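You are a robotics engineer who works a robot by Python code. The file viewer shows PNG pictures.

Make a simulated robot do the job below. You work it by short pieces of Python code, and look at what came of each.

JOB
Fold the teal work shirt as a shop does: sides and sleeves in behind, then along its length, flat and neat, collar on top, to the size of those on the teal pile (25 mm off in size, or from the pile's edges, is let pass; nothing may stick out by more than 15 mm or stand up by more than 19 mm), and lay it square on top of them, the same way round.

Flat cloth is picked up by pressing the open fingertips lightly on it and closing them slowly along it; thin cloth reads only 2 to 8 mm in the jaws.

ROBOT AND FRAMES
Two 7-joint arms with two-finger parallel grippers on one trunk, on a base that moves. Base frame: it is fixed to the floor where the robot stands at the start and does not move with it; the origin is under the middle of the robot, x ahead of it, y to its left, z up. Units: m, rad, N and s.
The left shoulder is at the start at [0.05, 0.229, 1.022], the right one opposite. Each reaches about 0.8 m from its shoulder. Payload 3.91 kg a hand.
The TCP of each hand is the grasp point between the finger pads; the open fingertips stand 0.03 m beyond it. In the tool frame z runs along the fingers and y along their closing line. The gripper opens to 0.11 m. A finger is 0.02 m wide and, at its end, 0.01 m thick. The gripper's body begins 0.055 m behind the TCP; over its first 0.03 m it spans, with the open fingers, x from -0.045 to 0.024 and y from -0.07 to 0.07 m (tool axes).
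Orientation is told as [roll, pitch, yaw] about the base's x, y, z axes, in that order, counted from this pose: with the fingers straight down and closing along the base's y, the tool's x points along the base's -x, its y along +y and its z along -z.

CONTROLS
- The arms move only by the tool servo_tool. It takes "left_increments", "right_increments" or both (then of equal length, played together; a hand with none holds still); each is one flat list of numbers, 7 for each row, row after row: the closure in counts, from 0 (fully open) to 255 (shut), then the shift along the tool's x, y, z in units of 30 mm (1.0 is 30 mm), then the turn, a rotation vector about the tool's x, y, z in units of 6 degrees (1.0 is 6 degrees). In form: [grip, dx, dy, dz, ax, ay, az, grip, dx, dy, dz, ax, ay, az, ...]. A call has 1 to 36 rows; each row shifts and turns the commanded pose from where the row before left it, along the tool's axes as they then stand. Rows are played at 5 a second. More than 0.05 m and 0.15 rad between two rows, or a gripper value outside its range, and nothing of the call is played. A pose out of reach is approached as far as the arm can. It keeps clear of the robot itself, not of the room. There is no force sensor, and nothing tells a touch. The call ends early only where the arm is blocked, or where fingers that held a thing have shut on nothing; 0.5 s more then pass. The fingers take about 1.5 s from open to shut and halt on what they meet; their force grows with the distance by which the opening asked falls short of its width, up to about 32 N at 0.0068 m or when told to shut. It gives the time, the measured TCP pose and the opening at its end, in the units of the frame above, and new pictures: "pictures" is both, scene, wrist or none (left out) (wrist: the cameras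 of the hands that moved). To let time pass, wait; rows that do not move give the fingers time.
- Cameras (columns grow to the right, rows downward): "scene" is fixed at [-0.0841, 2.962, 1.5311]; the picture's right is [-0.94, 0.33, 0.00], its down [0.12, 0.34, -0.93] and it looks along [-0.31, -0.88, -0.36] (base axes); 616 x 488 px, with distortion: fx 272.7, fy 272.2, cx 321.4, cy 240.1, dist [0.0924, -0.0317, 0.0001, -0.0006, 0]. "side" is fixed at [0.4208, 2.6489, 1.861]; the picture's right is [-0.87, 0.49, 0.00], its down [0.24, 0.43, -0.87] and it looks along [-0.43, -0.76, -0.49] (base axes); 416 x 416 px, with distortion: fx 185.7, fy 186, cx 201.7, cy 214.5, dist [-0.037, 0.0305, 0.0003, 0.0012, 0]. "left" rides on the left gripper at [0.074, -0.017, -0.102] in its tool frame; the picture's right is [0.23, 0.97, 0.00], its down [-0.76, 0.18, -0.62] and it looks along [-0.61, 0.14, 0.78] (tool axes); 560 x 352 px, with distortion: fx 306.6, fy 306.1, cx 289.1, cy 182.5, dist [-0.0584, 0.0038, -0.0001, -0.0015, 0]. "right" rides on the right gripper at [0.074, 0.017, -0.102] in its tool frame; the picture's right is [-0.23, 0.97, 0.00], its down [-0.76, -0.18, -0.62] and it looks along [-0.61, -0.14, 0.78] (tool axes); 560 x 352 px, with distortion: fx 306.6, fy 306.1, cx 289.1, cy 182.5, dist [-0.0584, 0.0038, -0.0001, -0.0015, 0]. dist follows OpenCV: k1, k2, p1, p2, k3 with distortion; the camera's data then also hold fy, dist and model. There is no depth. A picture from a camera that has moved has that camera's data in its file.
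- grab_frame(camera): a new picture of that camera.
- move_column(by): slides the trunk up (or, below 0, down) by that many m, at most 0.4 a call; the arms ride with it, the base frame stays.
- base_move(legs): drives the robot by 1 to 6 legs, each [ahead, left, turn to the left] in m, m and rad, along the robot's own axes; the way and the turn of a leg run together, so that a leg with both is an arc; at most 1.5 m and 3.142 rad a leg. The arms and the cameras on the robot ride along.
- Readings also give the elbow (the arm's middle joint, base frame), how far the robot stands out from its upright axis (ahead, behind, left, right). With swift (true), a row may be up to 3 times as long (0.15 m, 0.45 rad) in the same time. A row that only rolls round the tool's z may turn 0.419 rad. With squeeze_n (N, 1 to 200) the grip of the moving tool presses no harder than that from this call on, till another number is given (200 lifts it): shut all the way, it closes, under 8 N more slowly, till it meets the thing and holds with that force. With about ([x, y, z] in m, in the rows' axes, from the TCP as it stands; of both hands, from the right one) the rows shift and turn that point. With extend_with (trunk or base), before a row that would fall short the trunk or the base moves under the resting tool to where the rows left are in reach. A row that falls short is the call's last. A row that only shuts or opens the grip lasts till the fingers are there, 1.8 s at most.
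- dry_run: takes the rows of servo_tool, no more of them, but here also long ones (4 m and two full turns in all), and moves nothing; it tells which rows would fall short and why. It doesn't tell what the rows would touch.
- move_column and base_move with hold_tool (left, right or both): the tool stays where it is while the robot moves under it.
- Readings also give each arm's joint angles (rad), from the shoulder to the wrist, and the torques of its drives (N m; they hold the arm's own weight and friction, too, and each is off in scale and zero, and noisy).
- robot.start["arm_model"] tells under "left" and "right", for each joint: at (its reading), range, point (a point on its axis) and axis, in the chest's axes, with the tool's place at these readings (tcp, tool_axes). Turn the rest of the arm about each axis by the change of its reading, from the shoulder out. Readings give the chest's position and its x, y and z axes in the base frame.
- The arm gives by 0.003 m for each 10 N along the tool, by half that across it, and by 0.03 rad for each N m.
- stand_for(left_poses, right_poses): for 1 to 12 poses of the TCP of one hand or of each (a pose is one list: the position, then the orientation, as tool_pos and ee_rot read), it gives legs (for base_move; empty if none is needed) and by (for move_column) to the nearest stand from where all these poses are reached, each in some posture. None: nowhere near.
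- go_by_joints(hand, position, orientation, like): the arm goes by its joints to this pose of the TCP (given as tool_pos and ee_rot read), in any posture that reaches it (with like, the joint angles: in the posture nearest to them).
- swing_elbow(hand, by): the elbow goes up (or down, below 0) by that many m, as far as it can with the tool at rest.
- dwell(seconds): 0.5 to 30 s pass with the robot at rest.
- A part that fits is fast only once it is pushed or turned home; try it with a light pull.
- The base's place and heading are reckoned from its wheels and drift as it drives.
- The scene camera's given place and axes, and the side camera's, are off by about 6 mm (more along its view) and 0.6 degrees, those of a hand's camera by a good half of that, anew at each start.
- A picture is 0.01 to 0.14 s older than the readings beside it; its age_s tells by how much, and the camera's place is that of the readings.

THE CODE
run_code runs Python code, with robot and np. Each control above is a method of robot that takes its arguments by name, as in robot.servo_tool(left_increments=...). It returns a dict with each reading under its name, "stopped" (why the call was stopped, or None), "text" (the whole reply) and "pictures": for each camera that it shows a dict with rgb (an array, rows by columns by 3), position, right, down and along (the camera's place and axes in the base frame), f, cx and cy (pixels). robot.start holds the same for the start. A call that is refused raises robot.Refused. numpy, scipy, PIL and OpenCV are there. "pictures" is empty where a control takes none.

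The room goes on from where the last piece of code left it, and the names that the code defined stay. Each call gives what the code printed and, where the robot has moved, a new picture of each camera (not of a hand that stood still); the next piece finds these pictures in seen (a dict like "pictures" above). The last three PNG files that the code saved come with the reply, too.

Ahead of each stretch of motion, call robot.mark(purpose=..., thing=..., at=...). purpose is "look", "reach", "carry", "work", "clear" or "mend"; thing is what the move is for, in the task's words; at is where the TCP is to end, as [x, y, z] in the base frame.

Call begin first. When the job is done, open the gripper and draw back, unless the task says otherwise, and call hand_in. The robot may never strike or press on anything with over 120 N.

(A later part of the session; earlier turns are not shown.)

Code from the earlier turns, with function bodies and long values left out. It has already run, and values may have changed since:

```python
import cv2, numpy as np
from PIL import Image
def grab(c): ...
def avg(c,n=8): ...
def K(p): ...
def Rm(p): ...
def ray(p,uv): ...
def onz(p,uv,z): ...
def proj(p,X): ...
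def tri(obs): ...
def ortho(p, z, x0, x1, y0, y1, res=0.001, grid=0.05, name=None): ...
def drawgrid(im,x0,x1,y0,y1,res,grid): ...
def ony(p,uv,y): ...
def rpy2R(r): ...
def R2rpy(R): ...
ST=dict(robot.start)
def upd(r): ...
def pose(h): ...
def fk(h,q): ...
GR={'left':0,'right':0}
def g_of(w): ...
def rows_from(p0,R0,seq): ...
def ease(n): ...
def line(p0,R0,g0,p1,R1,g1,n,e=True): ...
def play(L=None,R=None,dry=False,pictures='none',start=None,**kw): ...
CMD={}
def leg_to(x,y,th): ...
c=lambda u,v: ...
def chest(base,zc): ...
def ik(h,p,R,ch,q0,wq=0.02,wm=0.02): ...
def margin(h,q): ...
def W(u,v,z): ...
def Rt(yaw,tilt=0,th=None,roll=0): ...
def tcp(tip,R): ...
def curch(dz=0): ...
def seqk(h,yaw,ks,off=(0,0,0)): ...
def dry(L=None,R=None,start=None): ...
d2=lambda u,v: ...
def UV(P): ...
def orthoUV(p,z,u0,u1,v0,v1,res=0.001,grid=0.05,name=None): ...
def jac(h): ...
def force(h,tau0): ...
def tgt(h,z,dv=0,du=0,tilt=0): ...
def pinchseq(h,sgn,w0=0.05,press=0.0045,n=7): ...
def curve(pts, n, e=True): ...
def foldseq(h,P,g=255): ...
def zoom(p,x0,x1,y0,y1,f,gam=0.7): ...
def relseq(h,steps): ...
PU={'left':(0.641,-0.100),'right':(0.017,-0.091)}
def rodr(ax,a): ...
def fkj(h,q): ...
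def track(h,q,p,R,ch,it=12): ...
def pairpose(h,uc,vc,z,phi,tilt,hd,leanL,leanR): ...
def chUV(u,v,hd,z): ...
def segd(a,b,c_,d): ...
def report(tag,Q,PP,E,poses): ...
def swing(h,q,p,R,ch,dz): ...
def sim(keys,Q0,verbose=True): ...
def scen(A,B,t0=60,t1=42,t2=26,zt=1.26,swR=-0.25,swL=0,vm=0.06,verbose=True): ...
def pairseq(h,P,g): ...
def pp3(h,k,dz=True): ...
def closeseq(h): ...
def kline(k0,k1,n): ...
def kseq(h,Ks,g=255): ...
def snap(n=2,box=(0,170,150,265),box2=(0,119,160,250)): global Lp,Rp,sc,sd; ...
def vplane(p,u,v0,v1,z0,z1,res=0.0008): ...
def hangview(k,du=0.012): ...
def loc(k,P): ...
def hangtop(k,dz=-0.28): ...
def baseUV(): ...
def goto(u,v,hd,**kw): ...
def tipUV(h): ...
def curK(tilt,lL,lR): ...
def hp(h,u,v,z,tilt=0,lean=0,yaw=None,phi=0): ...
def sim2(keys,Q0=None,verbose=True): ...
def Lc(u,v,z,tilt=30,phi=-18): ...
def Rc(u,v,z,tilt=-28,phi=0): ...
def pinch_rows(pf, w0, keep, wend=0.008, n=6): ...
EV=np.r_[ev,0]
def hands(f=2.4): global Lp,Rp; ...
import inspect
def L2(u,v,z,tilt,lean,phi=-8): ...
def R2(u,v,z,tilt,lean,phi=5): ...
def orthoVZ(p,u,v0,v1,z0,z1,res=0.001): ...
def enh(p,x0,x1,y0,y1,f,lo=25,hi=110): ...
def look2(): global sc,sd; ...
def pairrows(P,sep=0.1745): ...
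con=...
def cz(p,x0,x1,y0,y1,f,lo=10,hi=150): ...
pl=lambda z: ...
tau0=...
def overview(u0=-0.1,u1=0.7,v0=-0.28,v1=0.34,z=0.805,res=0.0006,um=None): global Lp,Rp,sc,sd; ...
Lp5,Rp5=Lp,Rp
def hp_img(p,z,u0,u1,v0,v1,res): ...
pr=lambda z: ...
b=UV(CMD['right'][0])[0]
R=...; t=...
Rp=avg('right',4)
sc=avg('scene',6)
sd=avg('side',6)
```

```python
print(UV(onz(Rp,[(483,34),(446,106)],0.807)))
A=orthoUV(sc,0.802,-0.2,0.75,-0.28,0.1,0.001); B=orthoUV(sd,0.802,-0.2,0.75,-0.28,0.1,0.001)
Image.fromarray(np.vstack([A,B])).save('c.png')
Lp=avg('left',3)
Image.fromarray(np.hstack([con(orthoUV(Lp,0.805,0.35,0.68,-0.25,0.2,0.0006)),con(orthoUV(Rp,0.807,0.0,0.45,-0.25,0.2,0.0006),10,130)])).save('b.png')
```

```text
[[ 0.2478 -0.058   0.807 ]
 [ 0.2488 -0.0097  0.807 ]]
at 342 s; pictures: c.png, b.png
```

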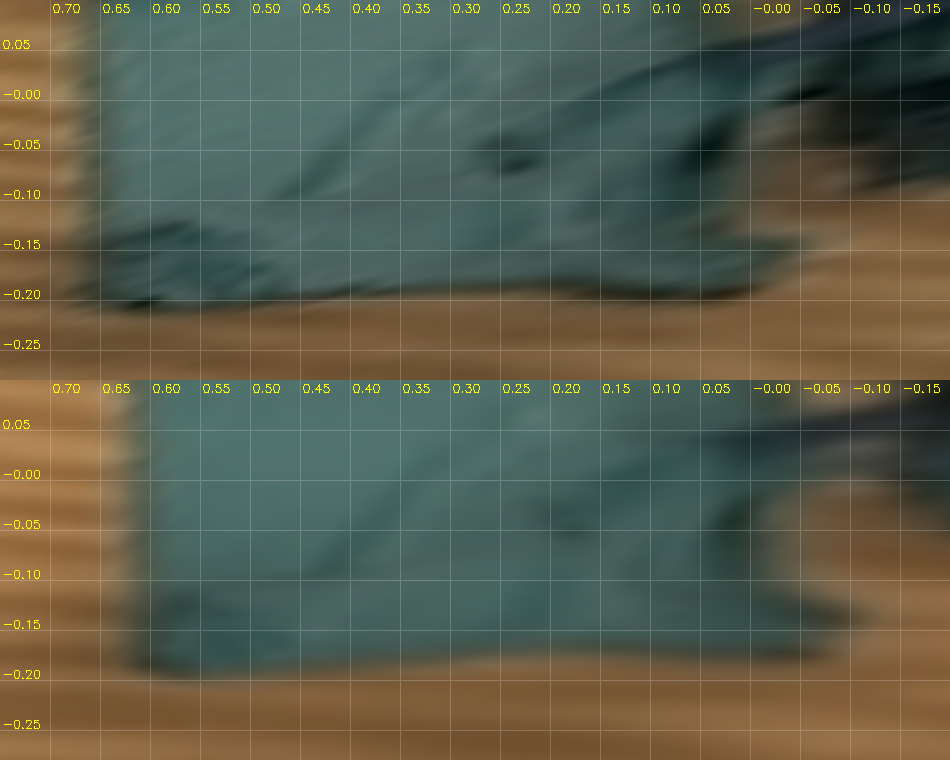

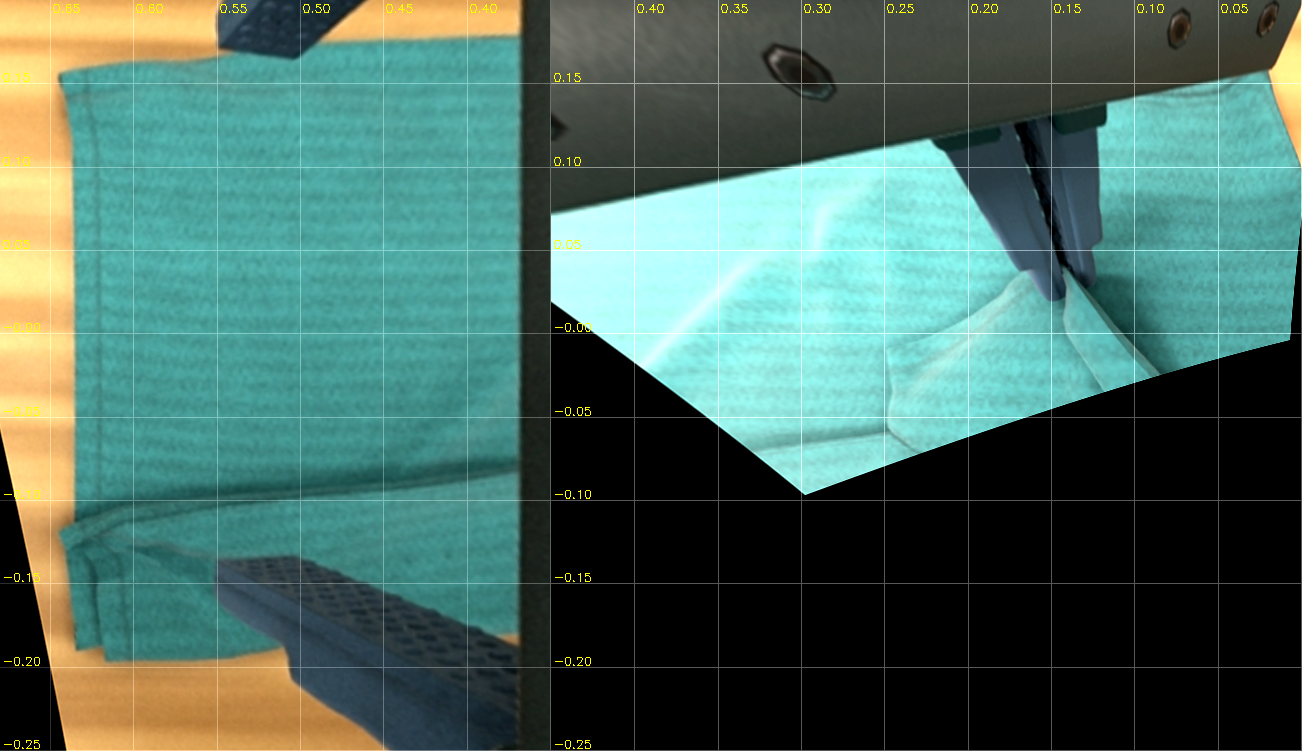

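```python
R=line(*CMD['right'],255,*R2(0.128,0.024,0.819,0,-22,-58),255,2)
R+=[(*R2(0.127,0.025,0.818,0,-22,-58),g_of(0.012)),(*R2(0.121,0.029,0.819,0,-22,-58),g_of(0.026)),(*R2(0.113,0.034,0.825,0,-22,-58),g_of(0.04))]
P=curve([[0.034,0.825,0.113,0,-22,-58,0.04],[0.04,0.89,0.10,0,-14,-50,0.05],[0.06,0.99,0.08,0,2,-28,0.09],[0.09,1.04,0.06,2,14,-12,0.11]],13)
R+=[(*R2(u,v,z,t_,l_,ph),g_of(w)) for v,z,u,t_,l_,ph,w in P]
t=dry(None,R,start=CMD); print(t)
if t.startswith('every'):
    robot.mark(purpose="reach",thing="teal work shirt",at=list(R2(0.13,0.28,0.805,0,0,0)[0]))
    play(None,R,start=CMD)
    Rp=avg('right',6); Rp7=Rp; sc=avg('scene',6); sd=avg('side',6)
    Image.fromarray(con(orthoUV(Rp,0.805,-0.06,0.36,-0.24,0.37,0.0005),10,150)).save('a.png')
    Image.fromarray(cz(Rp,60,560,0,260,2.6,10,150)).save('b.png')
    Image.fromarray(np.vstack([zoom(sc,20,150,190,260,8,0.8),zoom(sd,10,101,190,245,80/7,0.8)[:,:1040]])).save('c.png')
```

```text
every row is in reach
right pos [1.0405 0.0625 1.0706] err [-0.0006 -0.      0.0015] rot [-0.244  0.035  1.421] w 0.1094 elbow [0.717, -0.0311, 1.2901]
t 346.2 stopped None chest [0.4722, 0.4404, 1.245]
at 346 s; pictures: scene, right, side, a.png, b.png, c.png
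```

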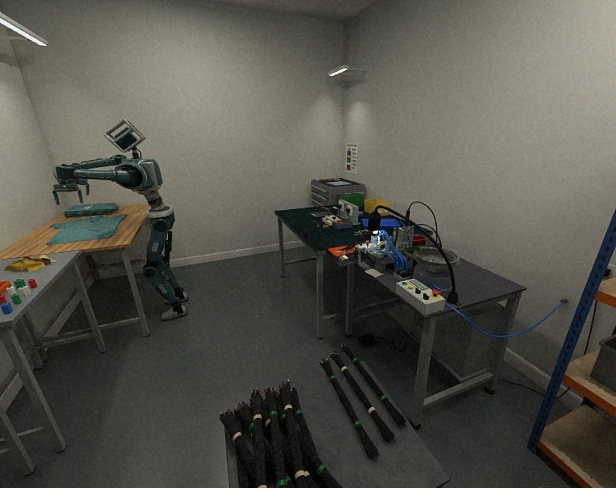

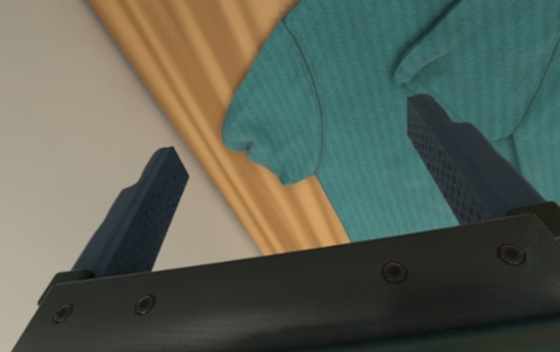

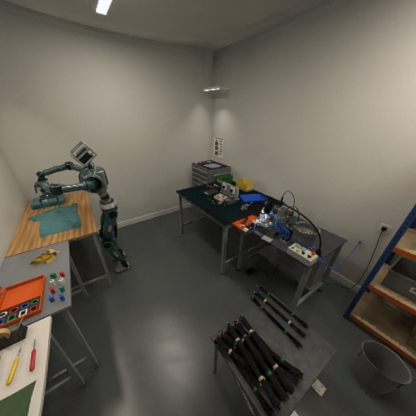

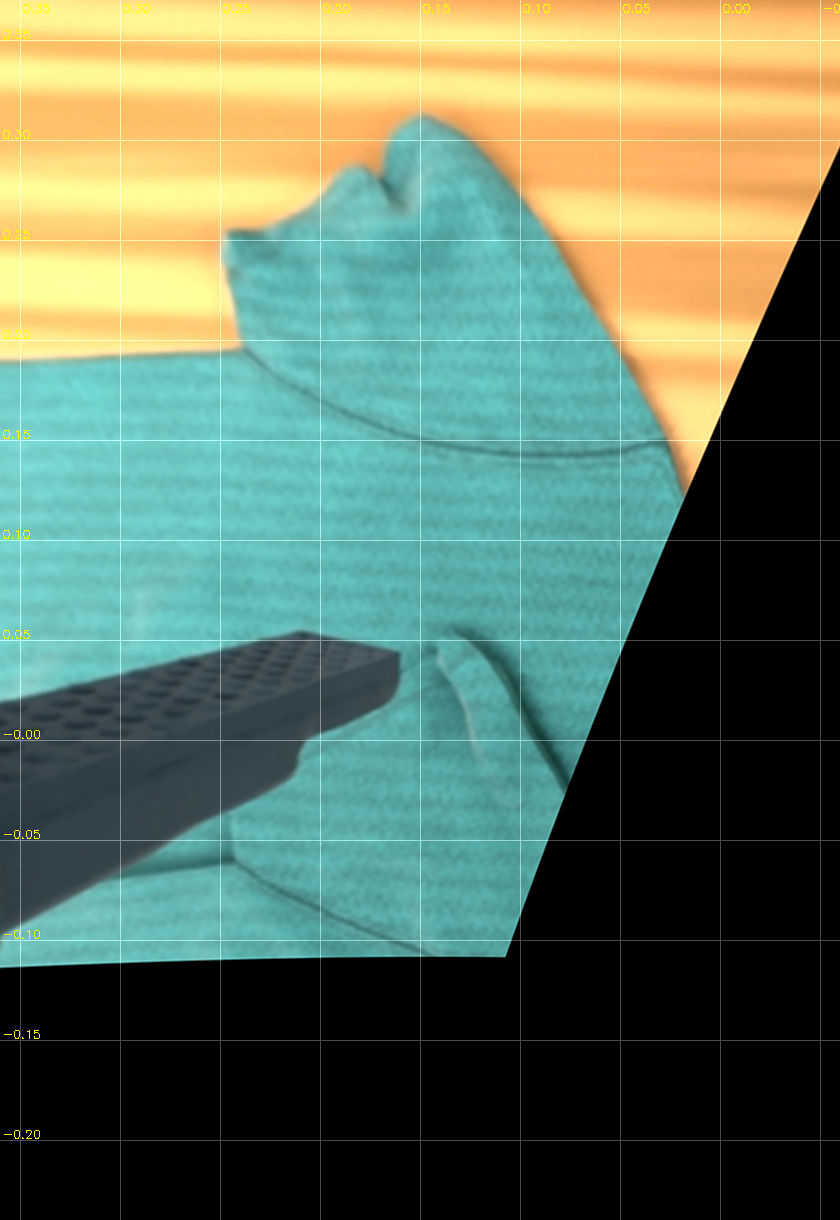

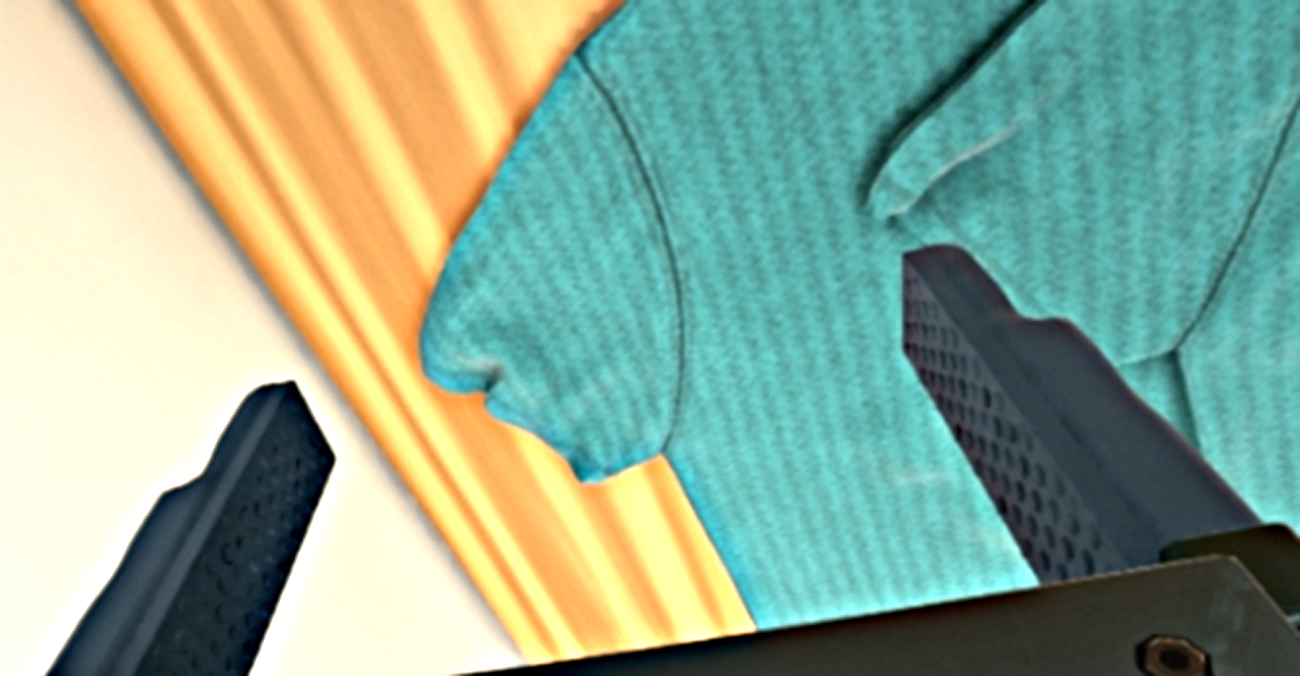

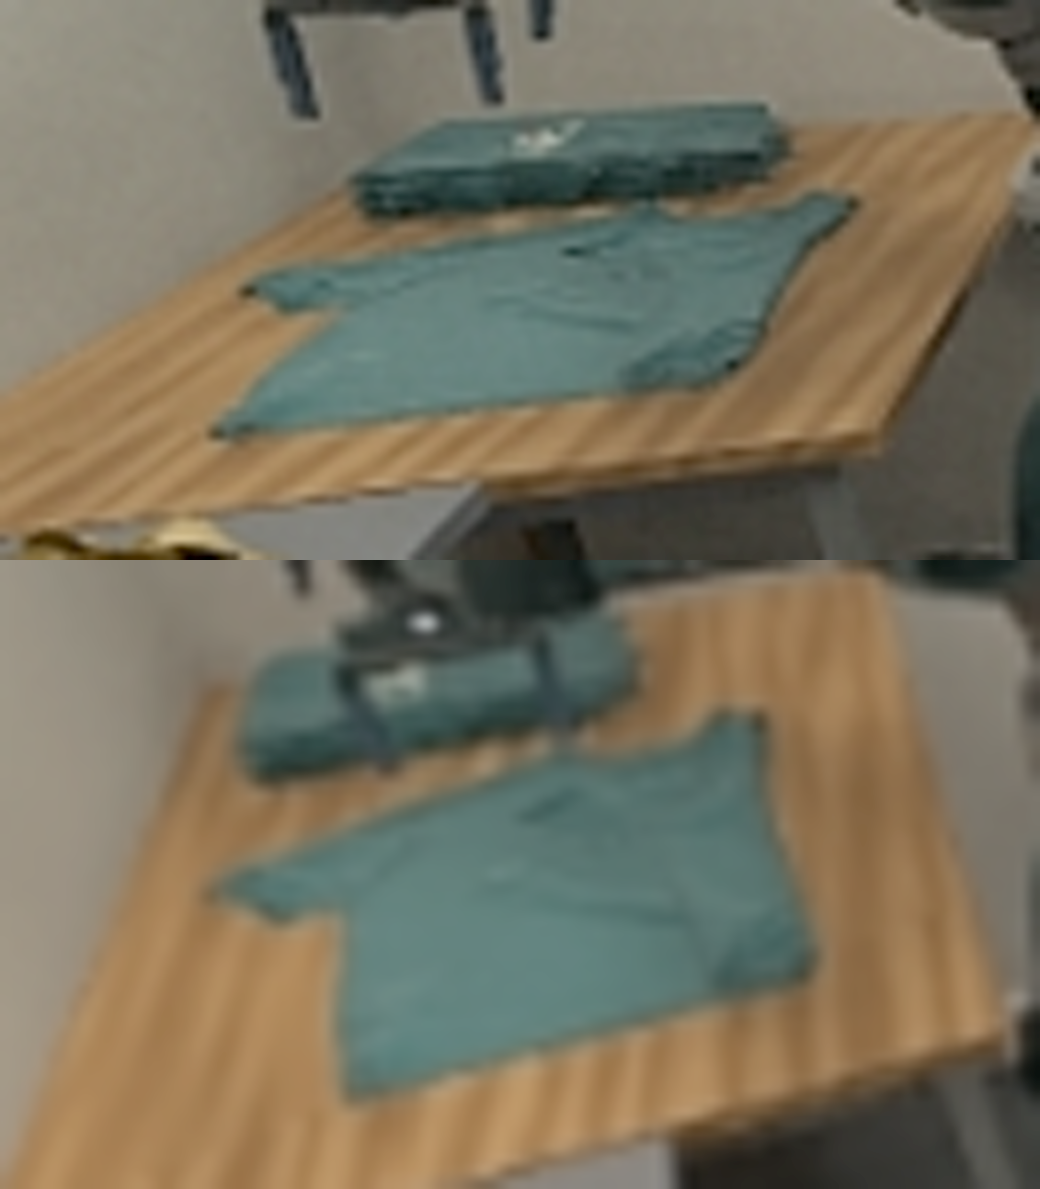

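```python
for b in [(0.42,-0.41,0,1.09),(0.40,-0.42,0,1.09),(0.44,-0.40,0,1.06)]:
    print('BASE',b)
    keys=[('col',None,None,(0.4748,-0.4615,-1.3,b[3])),('ride',None,None,b),
      ('pinch',L2(0.622,0.147,0.80,0,-2,0),R2(0.119,0.279,0.808,-33,-2,-58),b),
      ('mid',L2(0.622,0.115,0.84,0,5,0),R2(0.125,0.19,0.91,-30,5,-30),b),
      ('apex',L2(0.622,0.08,0.86,0,10,0),R2(0.128,0.09,0.99,-28,15,0),b),
      ('fold',L2(0.622,0.02,0.82,0,22,0),R2(0.128,-0.09,0.83,-2,18,50),b),
      ]
    Q=sim2(keys)
    print(robot.stand_for(left_poses=[list(keys[2][1][0])+list(R2rpy(keys[2][1][1]))],right_poses=[list(keys[2][2][0])+list(R2rpy(keys[2][2][1]))])['text'][:400] if b[0]==0.42 else '')
```

```text
BASE (0.42, -0.41, 0, 1.09)
col err 0.000 0.000 L [ 1.74  0.5  -1.68  1.77  1.64 -1.74 -0.3 ] R [ 1.87  1.   -1.98  1.44  1.58 -1.26 -0.96] m 0.26 0.59 Relb [-0.01 -0.25  1.14] d 0.46
ride err 0.000 0.000 L [ 1.74  0.5  -1.68  1.77  1.64 -1.74 -0.3 ] R [ 1.87  1.   -1.98  1.44  1.58 -1.26 -0.96] m 0.26 0.59 Relb [-0.06 -0.18  1.14] d 0.46
pinch err 0.000 0.000 L [ 1.5   0.55 -1.68  1.24  1.58 -1.44 -0.88] R [ 1.48  0.68 -1.77  0.89  1.99 -0.82 -0.53] m 0.57 0.80 Relb [ 0.01 -0.11  1.06] d 0.46
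mid err 0.000 0.000 L [ 1.58  0.71 -1.67  1.58  1.51 -1.41 -0.69] R [ 1.71  0.96 -1.76  1.35  1.94 -1.06 -0.73] m 0.59 0.81 Relb [-0.05 -0.17  1.11] d 0.46
apex err 0.000 0.000 L [ 1.62  0.83 -1.67  1.83  1.43 -1.41 -0.55] R [ 1.87  1.21 -1.66  1.69  1.99 -1.27 -1.04] m 0.60 0.73 Relb [-0.09 -0.24  1.13] d 0.46
fold err 0.000 0.000 L [ 1.52  0.99 -1.76  2.22  1.03 -1.3  -0.23] R [ 1.65  1.62 -1.86  2.37  1.49 -1.12 -1.7 ] m 0.29 0.14 Relb [-0.12 -0.36  1.08] d 0.46
legs: None
by: None
BASE (0.4, -0.42, 0, 1.09)
col err 0.000 0.000 L [ 1.74  0.5  -1.68  1.77  1.64 -1.74 -0.3 ] R [ 1.87  1.   -1.98  1.44  1.58 -1.26 -0.96] m 0.26 0.59 Relb [-0.01 -0.25  1.14] d 0.46
ride err 0.000 0.000 L [ 1.74  0.5  -1.68  1.77  1.64 -1.74 -0.3 ] R [ 1.87  1.   -1.98  1.44  1.58 -1.26 -0.96] m 0.26 0.59 Relb [-0.08 -0.19  1.14] d 0.46
pinch err 0.000 0.000 L [ 1.5   0.56 -1.68  1.18  1.59 -1.44 -0.95] R [ 1.48  0.62 -1.76  0.84  1.98 -0.82 -0.5 ] m 0.57 0.80 Relb [ 0.01 -0.11  1.06] d 0.46
mid err 0.000 0.000 L [ 1.58  0.74 -1.67  1.54  1.51 -1.41 -0.76] R [ 1.71  0.91 -1.76  1.32  1.94 -1.05 -0.69] m 0.60 0.81 Relb [-0.06 -0.16  1.11] d 0.46
apex err 0.000 0.000 L [ 1.62  0.86 -1.67  1.79  1.44 -1.4  -0.62] R [ 1.86  1.16 -1.67  1.68  1.98 -1.25 -1.  ] m 0.61 0.76 Relb [-0.1  -0.23  1.13] d 0.46
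fold err 0.000 0.000 L [ 1.52  1.04 -1.76  2.19  1.05 -1.26 -0.31] R [ 1.65  1.53 -1.86  2.37  1.47 -1.11 -1.6 ] m 0.32 0.14 Relb [-0.14 -0.34  1.09] d 0.46

BASE (0.44, -0.4, 0, 1.06)
col err 0.000 0.000 L [ 1.74  0.5  -1.68  1.77  1.64 -1.74 -0.3 ] R [ 1.87  1.   -1.98  1.44  1.58 -1.26 -0.96] m 0.26 0.59 Relb [-0.01 -0.25  1.11] d 0.46
ride err 0.000 0.000 L [ 1.74  0.5  -1.68  1.77  1.64 -1.74 -0.3 ] R [ 1.87  1.   -1.98  1.44  1.58 -1.26 -0.96] m 0.26 0.59 Relb [-0.04 -0.17  1.11] d 0.46
pinch err 0.000 0.000 L [ 1.55  0.55 -1.66  1.31  1.6  -1.49 -0.81] R [ 1.54  0.76 -1.78  0.96  1.99 -0.86 -0.51] m 0.52 0.79 Relb [ 0.01 -0.11  1.05] d 0.46
mid err 0.000 0.000 L [ 1.63  0.69 -1.65  1.63  1.54 -1.47 -0.63] R [ 1.77  1.01 -1.75  1.35  1.96 -1.14 -0.75] m 0.53 0.82 Relb [-0.04 -0.17  1.09] d 0.46
apex err 0.000 0.000 L [ 1.67  0.79 -1.64  1.87  1.48 -1.47 -0.49] R [ 1.93  1.24 -1.65  1.66  2.03 -1.37 -1.06] m 0.54 0.64 Relb [-0.08 -0.24  1.1 ] d 0.46
fold err 0.000 0.000 L [ 1.59  0.94 -1.73  2.27  1.11 -1.38 -0.17] R [ 1.74  1.72 -1.81  2.38  1.6  -1.24 -1.79] m 0.24 0.13 Relb [-0.1  -0.38  1.05] d 0.46
at 346 s; pictures: scene, side
```

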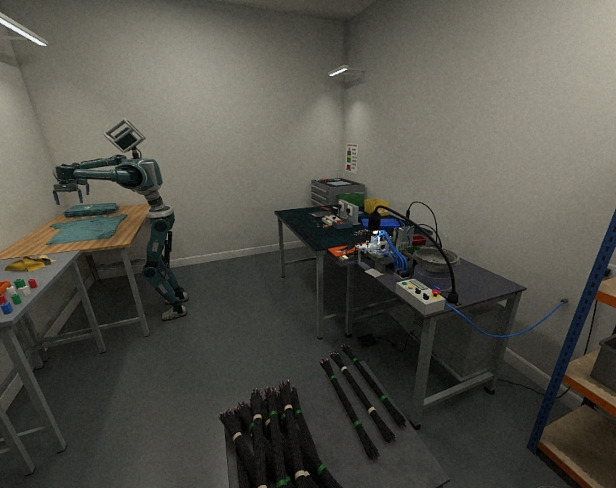

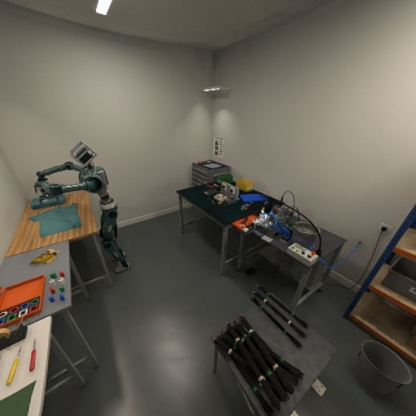

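```python
for b,tl,ph in [((0.4748,-0.4615,-1.3,1.07),-38,-58),((0.4748,-0.4615,-1.3,1.05),-40,-70),((0.41,-0.4615,-1.3,1.08),-36,-60),((0.44,-0.43,0,1.08),-34,-58)]:
    print('BASE',b)
    keys=[('col',None,None,(0.4748,-0.4615,-1.3,b[3])),('ride',None,None,b),
      ('pinch',L2(0.622,0.147,0.80,0,-2,0),R2(0.115,0.275,0.808,tl,-2,ph),b)]
    Q=sim2(keys)
```

```text
BASE (0.4748, -0.4615, -1.3, 1.07)
col err 0.000 0.000 L [ 1.74  0.5  -1.68  1.77  1.64 -1.74 -0.3 ] R [ 1.87  1.   -1.98  1.44  1.58 -1.26 -0.96] m 0.26 0.59 Relb [-0.01 -0.25  1.12] d 0.46
ride err 0.000 0.000 L [ 1.74  0.5  -1.68  1.77  1.64 -1.74 -0.3 ] R [ 1.87  1.   -1.98  1.44  1.58 -1.26 -0.96] m 0.26 0.59 Relb [-0.01 -0.25  1.12] d 0.46
pinch err 0.000 0.018 L [ 1.52  0.31 -1.65  0.88  1.61 -1.49 -0.98] R [ 1.42  0.45 -1.6   0.26  2.2  -1.01 -1.  ] m 0.52 0.22 Relb [ 0.12 -0.13  1.02] d 0.46
BASE (0.4748, -0.4615, -1.3, 1.05)
col err 0.000 0.000 L [ 1.74  0.5  -1.68  1.77  1.64 -1.74 -0.3 ] R [ 1.87  1.   -1.98  1.44  1.58 -1.26 -0.96] m 0.26 0.59 Relb [-0.01 -0.25  1.1 ] d 0.46
ride err 0.000 0.000 L [ 1.74  0.5  -1.68  1.77  1.64 -1.74 -0.3 ] R [ 1.87  1.   -1.98  1.44  1.58 -1.26 -0.96] m 0.26 0.59 Relb [-0.01 -0.25  1.1 ] d 0.46
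pinch err 0.000 0.000 L [ 1.55  0.32 -1.64  0.89  1.62 -1.52 -0.97] R [ 1.48  0.58 -1.69  0.58  2.05 -0.79 -0.57] m 0.48 0.55 Relb [ 0.09 -0.15  1.02] d 0.46
BASE (0.41, -0.4615, -1.3, 1.08)
col err 0.000 0.000 L [ 1.74  0.5  -1.68  1.77  1.64 -1.74 -0.3 ] R [ 1.87  1.   -1.98  1.44  1.58 -1.26 -0.96] m 0.26 0.59 Relb [-0.01 -0.25  1.13] d 0.46
ride err 0.000 0.000 L [ 1.74  0.5  -1.68  1.77  1.64 -1.74 -0.3 ] R [ 1.87  1.   -1.98  1.44  1.58 -1.26 -0.96] m 0.26 0.59 Relb [-0.08 -0.25  1.13] d 0.46
pinch err 0.000 0.000 L [ 1.5   0.45 -1.66  0.92  1.61 -1.47 -1.07] R [ 1.43  0.39 -1.66  0.38  2.1  -0.91 -0.76] m 0.54 0.34 Relb [ 0.07 -0.13  1.04] d 0.46
BASE (0.44, -0.43, 0, 1.08)
col err 0.000 0.000 L [ 1.74  0.5  -1.68  1.77  1.64 -1.74 -0.3 ] R [ 1.87  1.   -1.98  1.44  1.58 -1.26 -0.96] m 0.26 0.59 Relb [-0.01 -0.25  1.13] d 0.46
ride err 0.000 0.000 L [ 1.74  0.5  -1.68  1.77  1.64 -1.74 -0.3 ] R [ 1.87  1.   -1.98  1.44  1.58 -1.26 -0.96] m 0.26 0.59 Relb [-0.04 -0.2   1.13] d 0.46
pinch err 0.000 0.000 L [ 1.51  0.45 -1.67  1.11  1.6  -1.46 -0.92] R [ 1.46  0.63 -1.72  0.7   2.07 -0.88 -0.68] m 0.54 0.67 Relb [ 0.04 -0.12  1.05] d 0.46
at 346 s; pictures: none, as the robot has not moved
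```

```python
robot.mark(purpose="reach",thing="teal work shirt",at=list(R2(0.117,0.277,0.808,-39,-2,-67)[0]))
r=upd(robot.move_column(by=-0.18)); print(r['stopped'])
for h in PU: CMD[h]=pose(h)
print(baseUV(),tipUV('left'),tipUV('right'))
L=line(*CMD['left'],g_of(0.11),*L2(0.622,0.148,0.845,3,-2,-3),g_of(0.042),12)
R=line(*CMD['right'],g_of(0.11),*R2(0.115,0.272,0.85,-39,-2,-67),g_of(0.042),12)
t=dry(L,R,start=CMD); print(t)
if t.startswith('every') and r['stopped'] is None:
    play(L,R,start=CMD); hands(2.2)
    A=con(orthoUV(Lp,0.806,0.5,0.7,0.05,0.25,0.0004,0.02),10,150); B=con(orthoUV(Rp,0.81,0.04,0.24,0.15,0.35,0.0004,0.02),10,150)
    Image.fromarray(np.hstack([A,B])).save('b.png')
```

```text
None
[ 0.4748 -0.4615 -1.3057  1.0645] [ 0.5996 -0.0194  0.8811] [0.0598 0.0889 0.8618]
every row is in reach
left pos [1.0712 0.6265 0.8741] err [-0.001  -0.0001 -0.0008] rot [-0.039 -0.049 -1.559] w 0.0418 elbow [0.808, 0.7678, 1.0661]
right pos [1.2102 0.1179 0.8722] err [ 0.0003  0.0006 -0.0011] rot [ 0.035 -0.681  0.468] w 0.0416 elbow [0.807, 0.0719, 1.048]
t 351.9 stopped None chest [0.4719, 0.4404, 1.064]
at 352 s; pictures: scene, right, left, side, a.png, b.png
```

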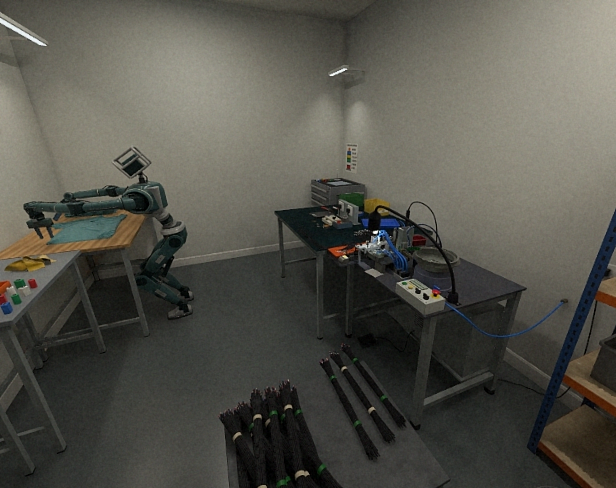

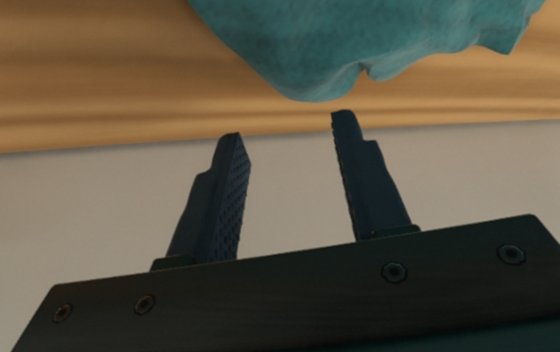

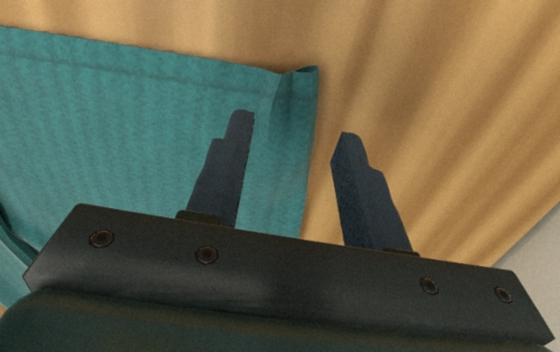

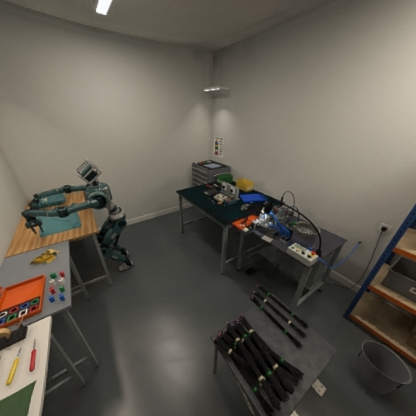

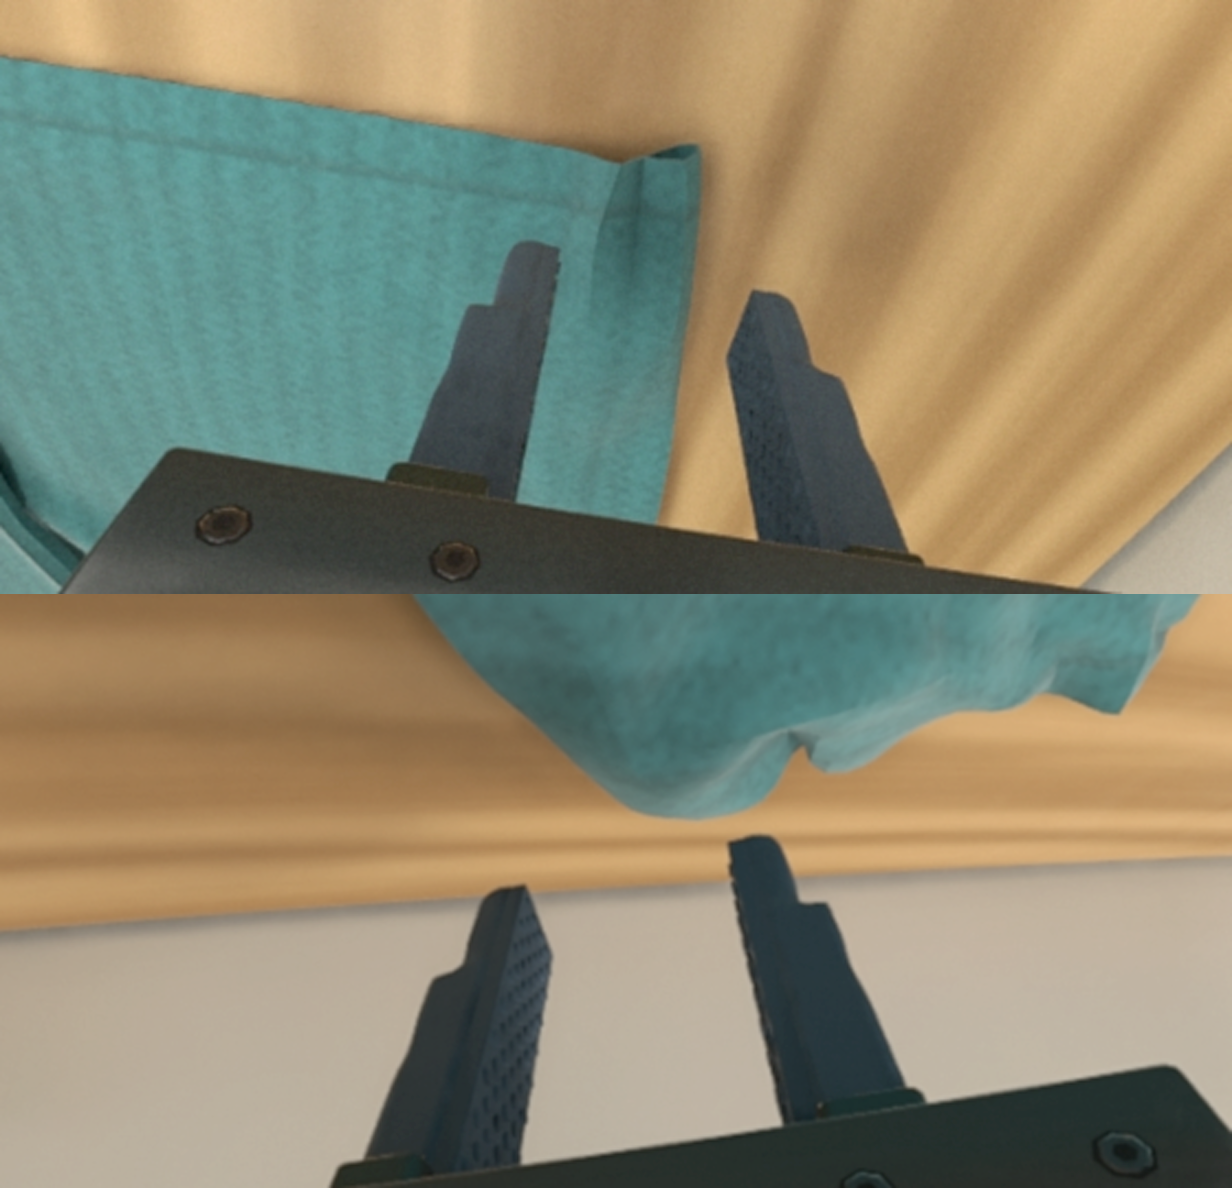

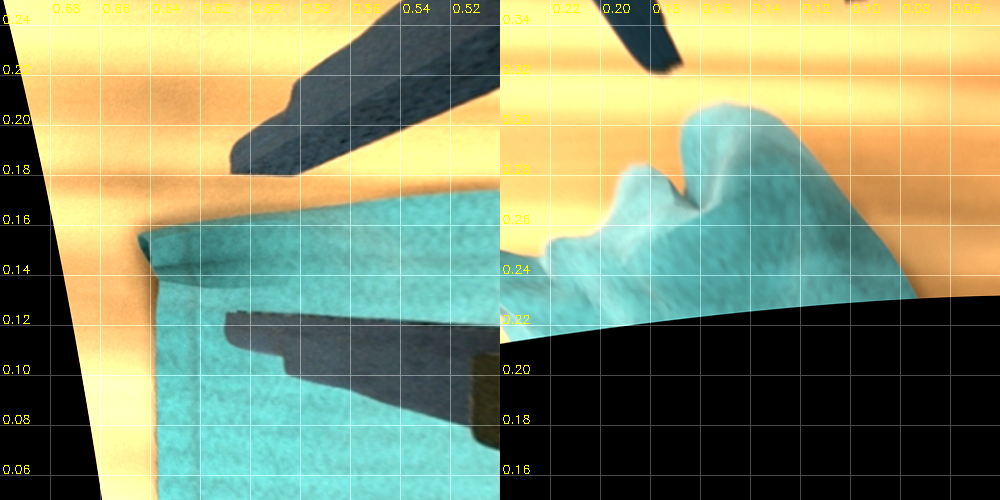

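```python
import inspect
print(tipUV('left'),tipUV('right'),baseUV())
```

```text
[0.6221 0.1469 0.8442] [0.1157 0.2723 0.8489] [ 0.4749 -0.4616 -1.3057  1.064 ]
at 352 s; pictures: none, as the robot has not moved
```

```python
hands(2.2)
sc=avg('scene',6); sd=avg('side',6)
Image.fromarray(np.vstack([zoom(sc,20,150,190,260,8,0.8),zoom(sd,10,101,190,245,80/7,0.8)[:,:1040]])).save('b.png')
Image.fromarray(con(orthoUV(sd,0.803,-0.1,0.75,-0.3,0.36,0.0009),15,200)).save('c.png')
print(ST['left_grip_width'],ST['right_grip_width'],GR)
```

```text
0.0418 0.0416 {'left': np.float64(157.63636363636363), 'right': np.float64(157.63636363636363)}
at 352 s; pictures: a.png, b.png, c.png
```

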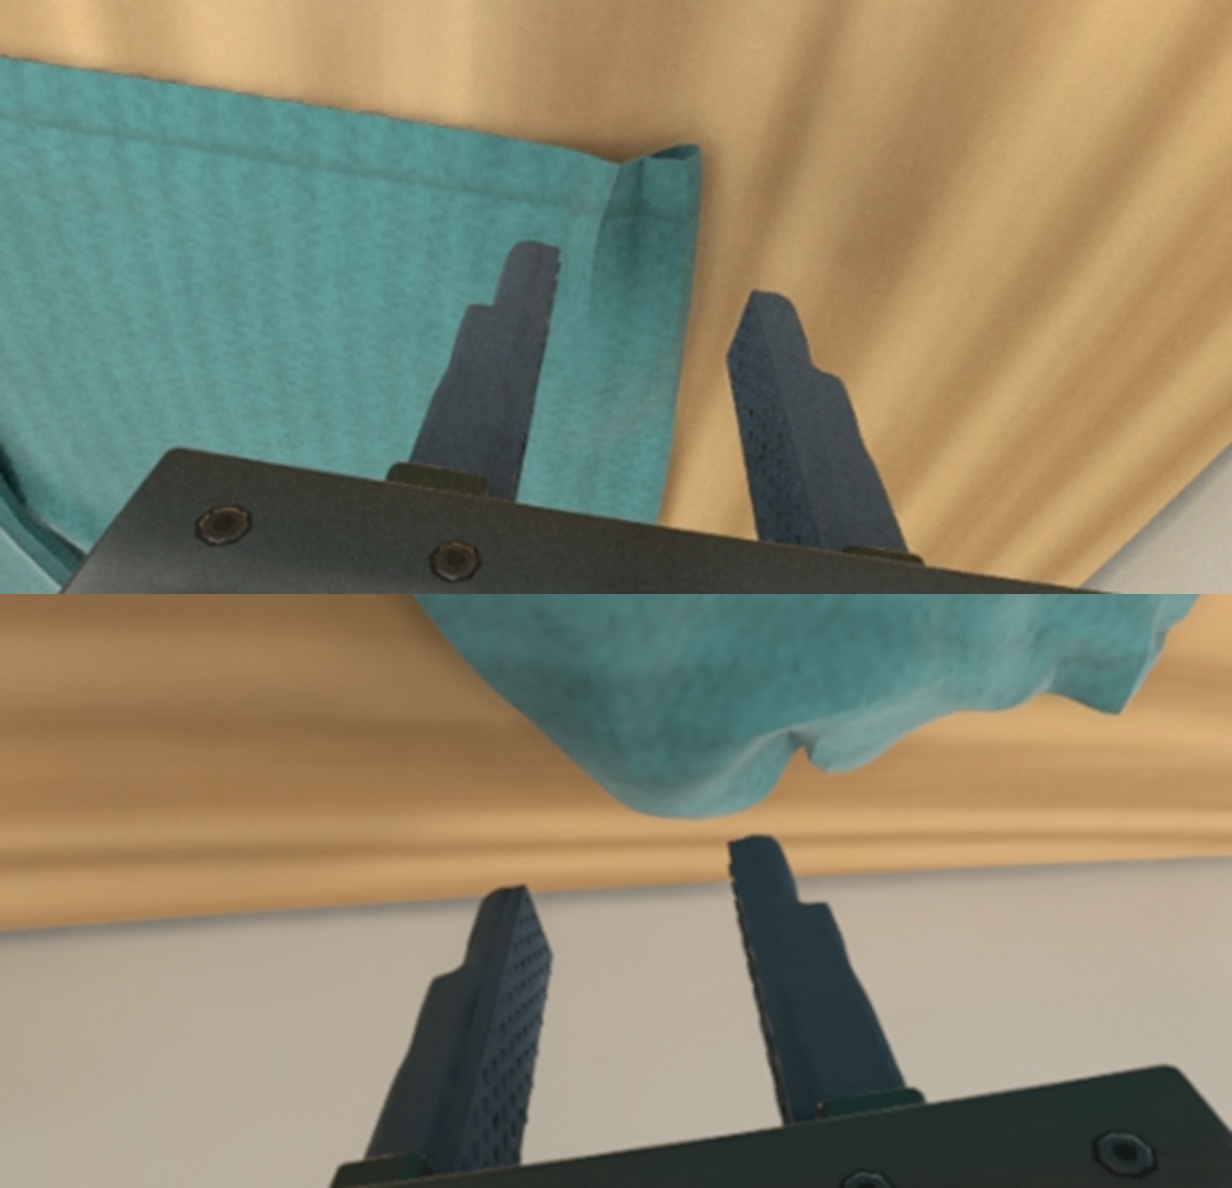

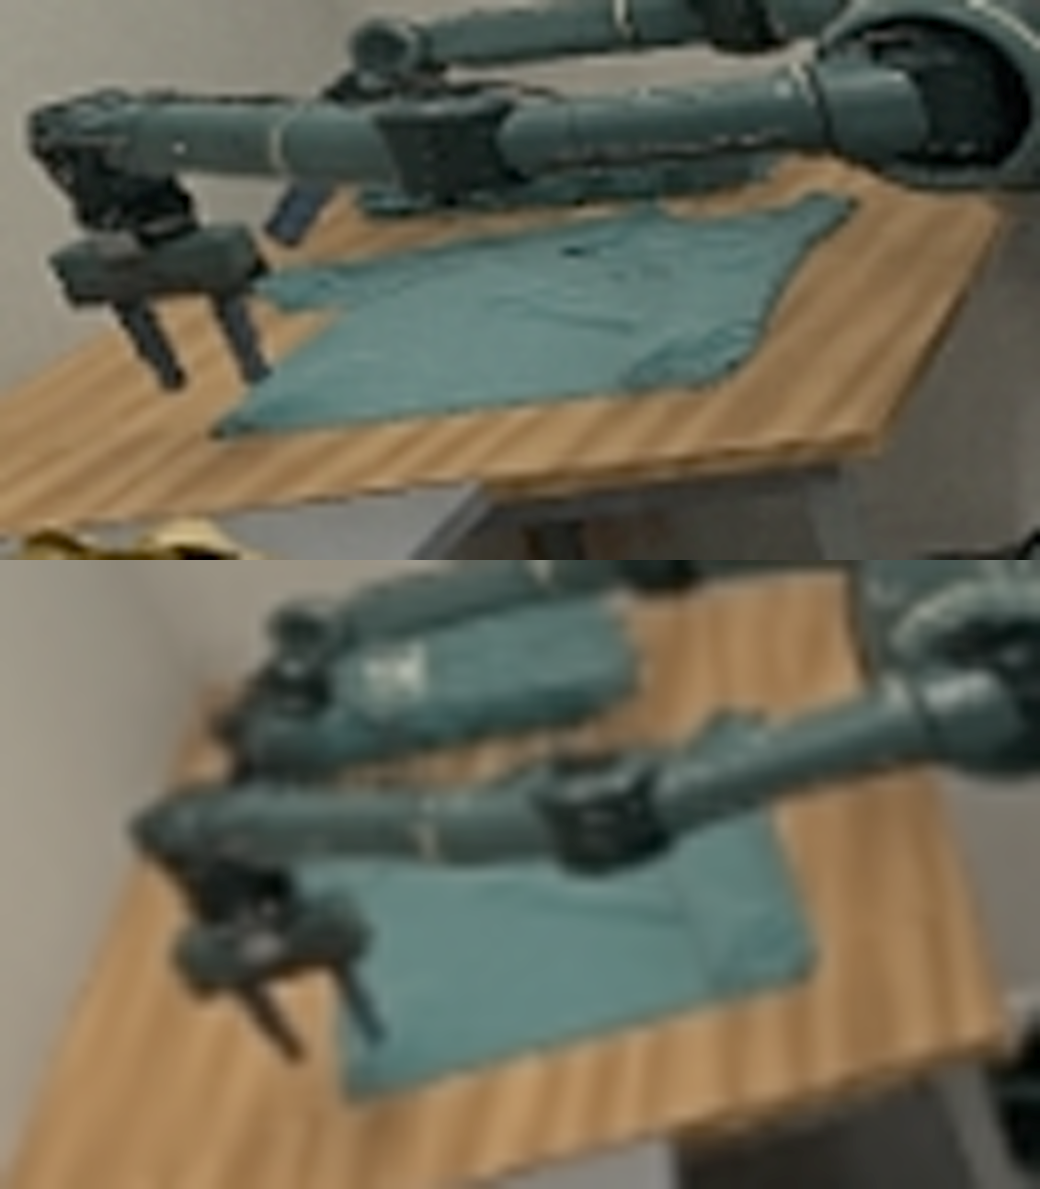

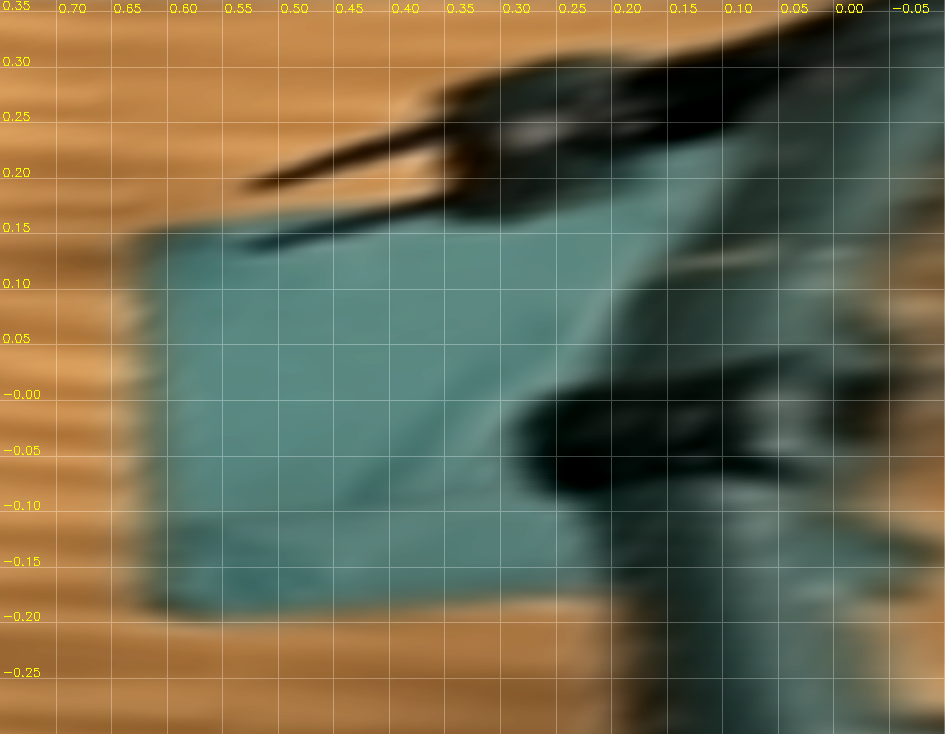

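```python
pl=L2(0.622,0.152,0.799,3,-2,-3); pr=R2(0.117,0.277,0.808,-39,-2,-67)
def tips(pf,w):
    p,R=pf; out=[]
    for s in(-1,1):
        out.append(np.array([p+R@np.array([x,s*y,0.03]) for x,y in((-0.01,w/2),(0.01,w/2),(0.01,w/2+0.01),(-0.01,w/2+0.01))]))
    return out
ims=[]
for p,pf in((Lp,pl),(Rp,pr)):
    im=cv2.resize(p['rgb'],None,fx=2,fy=2,interpolation=cv2.INTER_CUBIC).copy()
    for T in tips(pf,0.042):
        print(np.round([UV(q) for q in T],3).tolist())
        cv2.polylines(im,[np.int32(proj(p,T)*2)],True,(255,0,0),1)
    ims.append(im[:500])
Image.fromarray(np.vstack(ims)).save('a.png')
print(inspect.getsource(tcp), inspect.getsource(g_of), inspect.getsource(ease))
```

```text
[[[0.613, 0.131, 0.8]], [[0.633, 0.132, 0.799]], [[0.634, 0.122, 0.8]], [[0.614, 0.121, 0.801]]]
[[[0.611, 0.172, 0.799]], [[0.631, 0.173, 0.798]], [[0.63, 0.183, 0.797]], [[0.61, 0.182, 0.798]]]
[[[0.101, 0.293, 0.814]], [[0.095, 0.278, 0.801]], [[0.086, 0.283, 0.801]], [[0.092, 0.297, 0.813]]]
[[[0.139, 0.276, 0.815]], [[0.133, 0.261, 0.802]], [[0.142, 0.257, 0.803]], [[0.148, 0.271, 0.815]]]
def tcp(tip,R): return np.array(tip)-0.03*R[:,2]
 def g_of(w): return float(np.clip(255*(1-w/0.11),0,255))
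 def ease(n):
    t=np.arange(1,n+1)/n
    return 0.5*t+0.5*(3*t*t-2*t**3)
at 352 s; pictures: a.png
```

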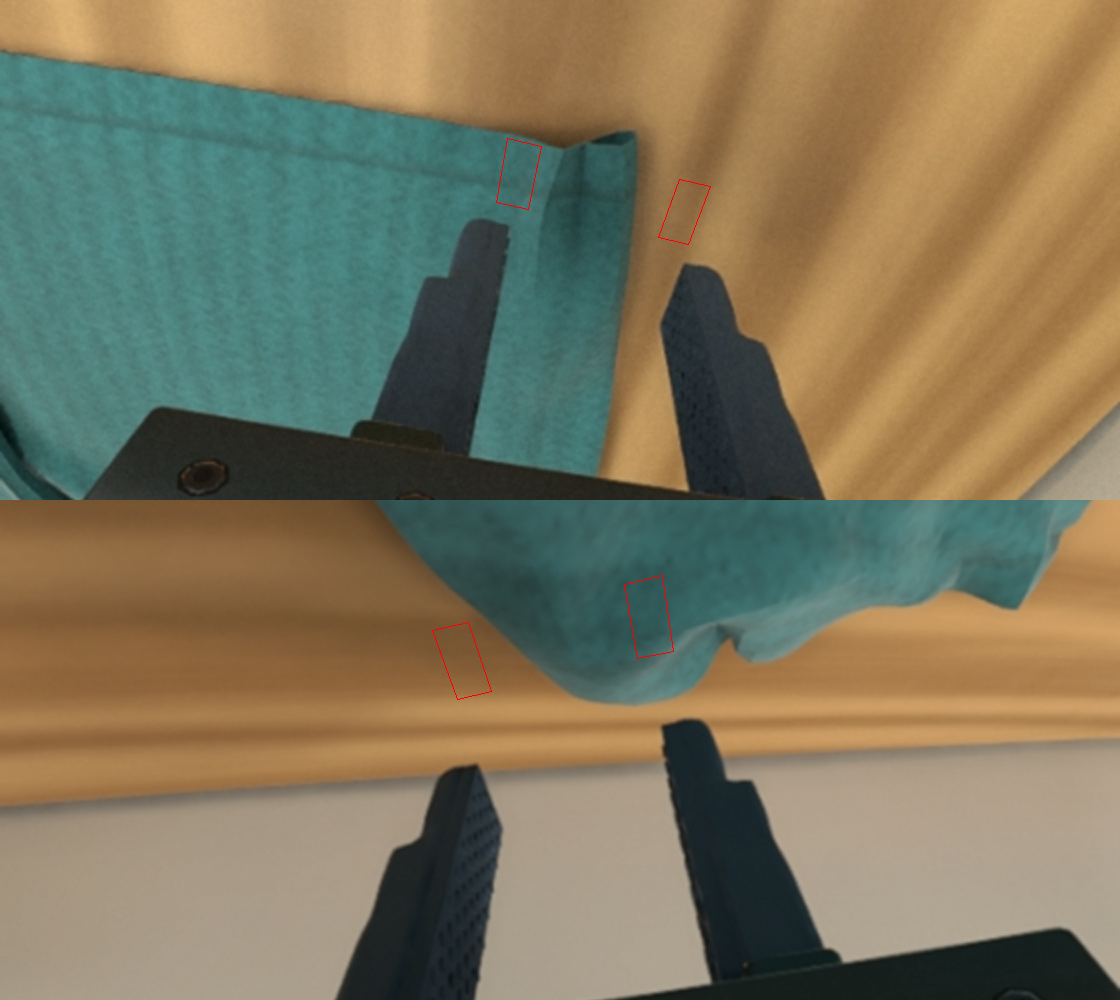

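```python
robot.mark(purpose='reach',thing='far side of the teal work shirt (hem corner and sleeve)',at=[float(x) for x in pl[0]])
g=g_of(0.042)
pl1=L2(0.621,0.152,0.808,3,-2,-3); pr1=R2(0.117,0.277,0.817,-39,-2,-67)
L=line(*CMD['left'],g,*pl1,g,4); R=line(*CMD['right'],g,*pr1,g,4)
print(dry(L,R,start=CMD))
r=play(L,R,start=CMD)
for h in PU: tau0[h]=np.array(ST[h+'_joint torques'])
pl=L2(0.621,0.152,0.7995,3,-2,-3); pr=R2(0.117,0.277,0.8085,-39,-2,-67)
L=line(*CMD['left'],g,*pl,g,2); R=line(*CMD['right'],g,*pr,g,2)
r=play(L,R,start=CMD)
for h in PU: print(h,tipUV(h),np.round(force(h,tau0[h]),1))
hands(2.2)
```

```text
every row is in reach
left pos [1.0762 0.6264 0.837 ] err [-0.0001  0.0006 -0.0009] rot [-0.037 -0.049 -1.557] w 0.0418 elbow [0.8099, 0.76, 1.0459]
right pos [1.2144 0.1193 0.8391] err [-0.0004 -0.0003 -0.0012] rot [ 0.033 -0.68   0.469] w 0.0416 elbow [0.8149, 0.0923, 1.028]
t 353.3 stopped None chest [0.472, 0.4403, 1.064]
left pos [1.0758 0.6259 0.8306] err [-0.0005  0.0001  0.0012] rot [-0.037 -0.049 -1.557] w 0.0418 elbow [0.81, 0.759, 1.0432]
right pos [1.2146 0.1198 0.8326] err [-0.0002  0.0002  0.0008] rot [ 0.033 -0.682  0.469] w 0.0416 elbow [0.8161, 0.096, 1.0241]
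t 354.6 stopped None chest [0.4715, 0.4404, 1.0641]
left [0.6212 0.1515 0.8007] [-0.1 -0.1  3.1]
right [0.1173 0.2768 0.8093] [ 1.5 -0.1  1.9]
at 355 s; pictures: scene, right, left, side, a.png
```

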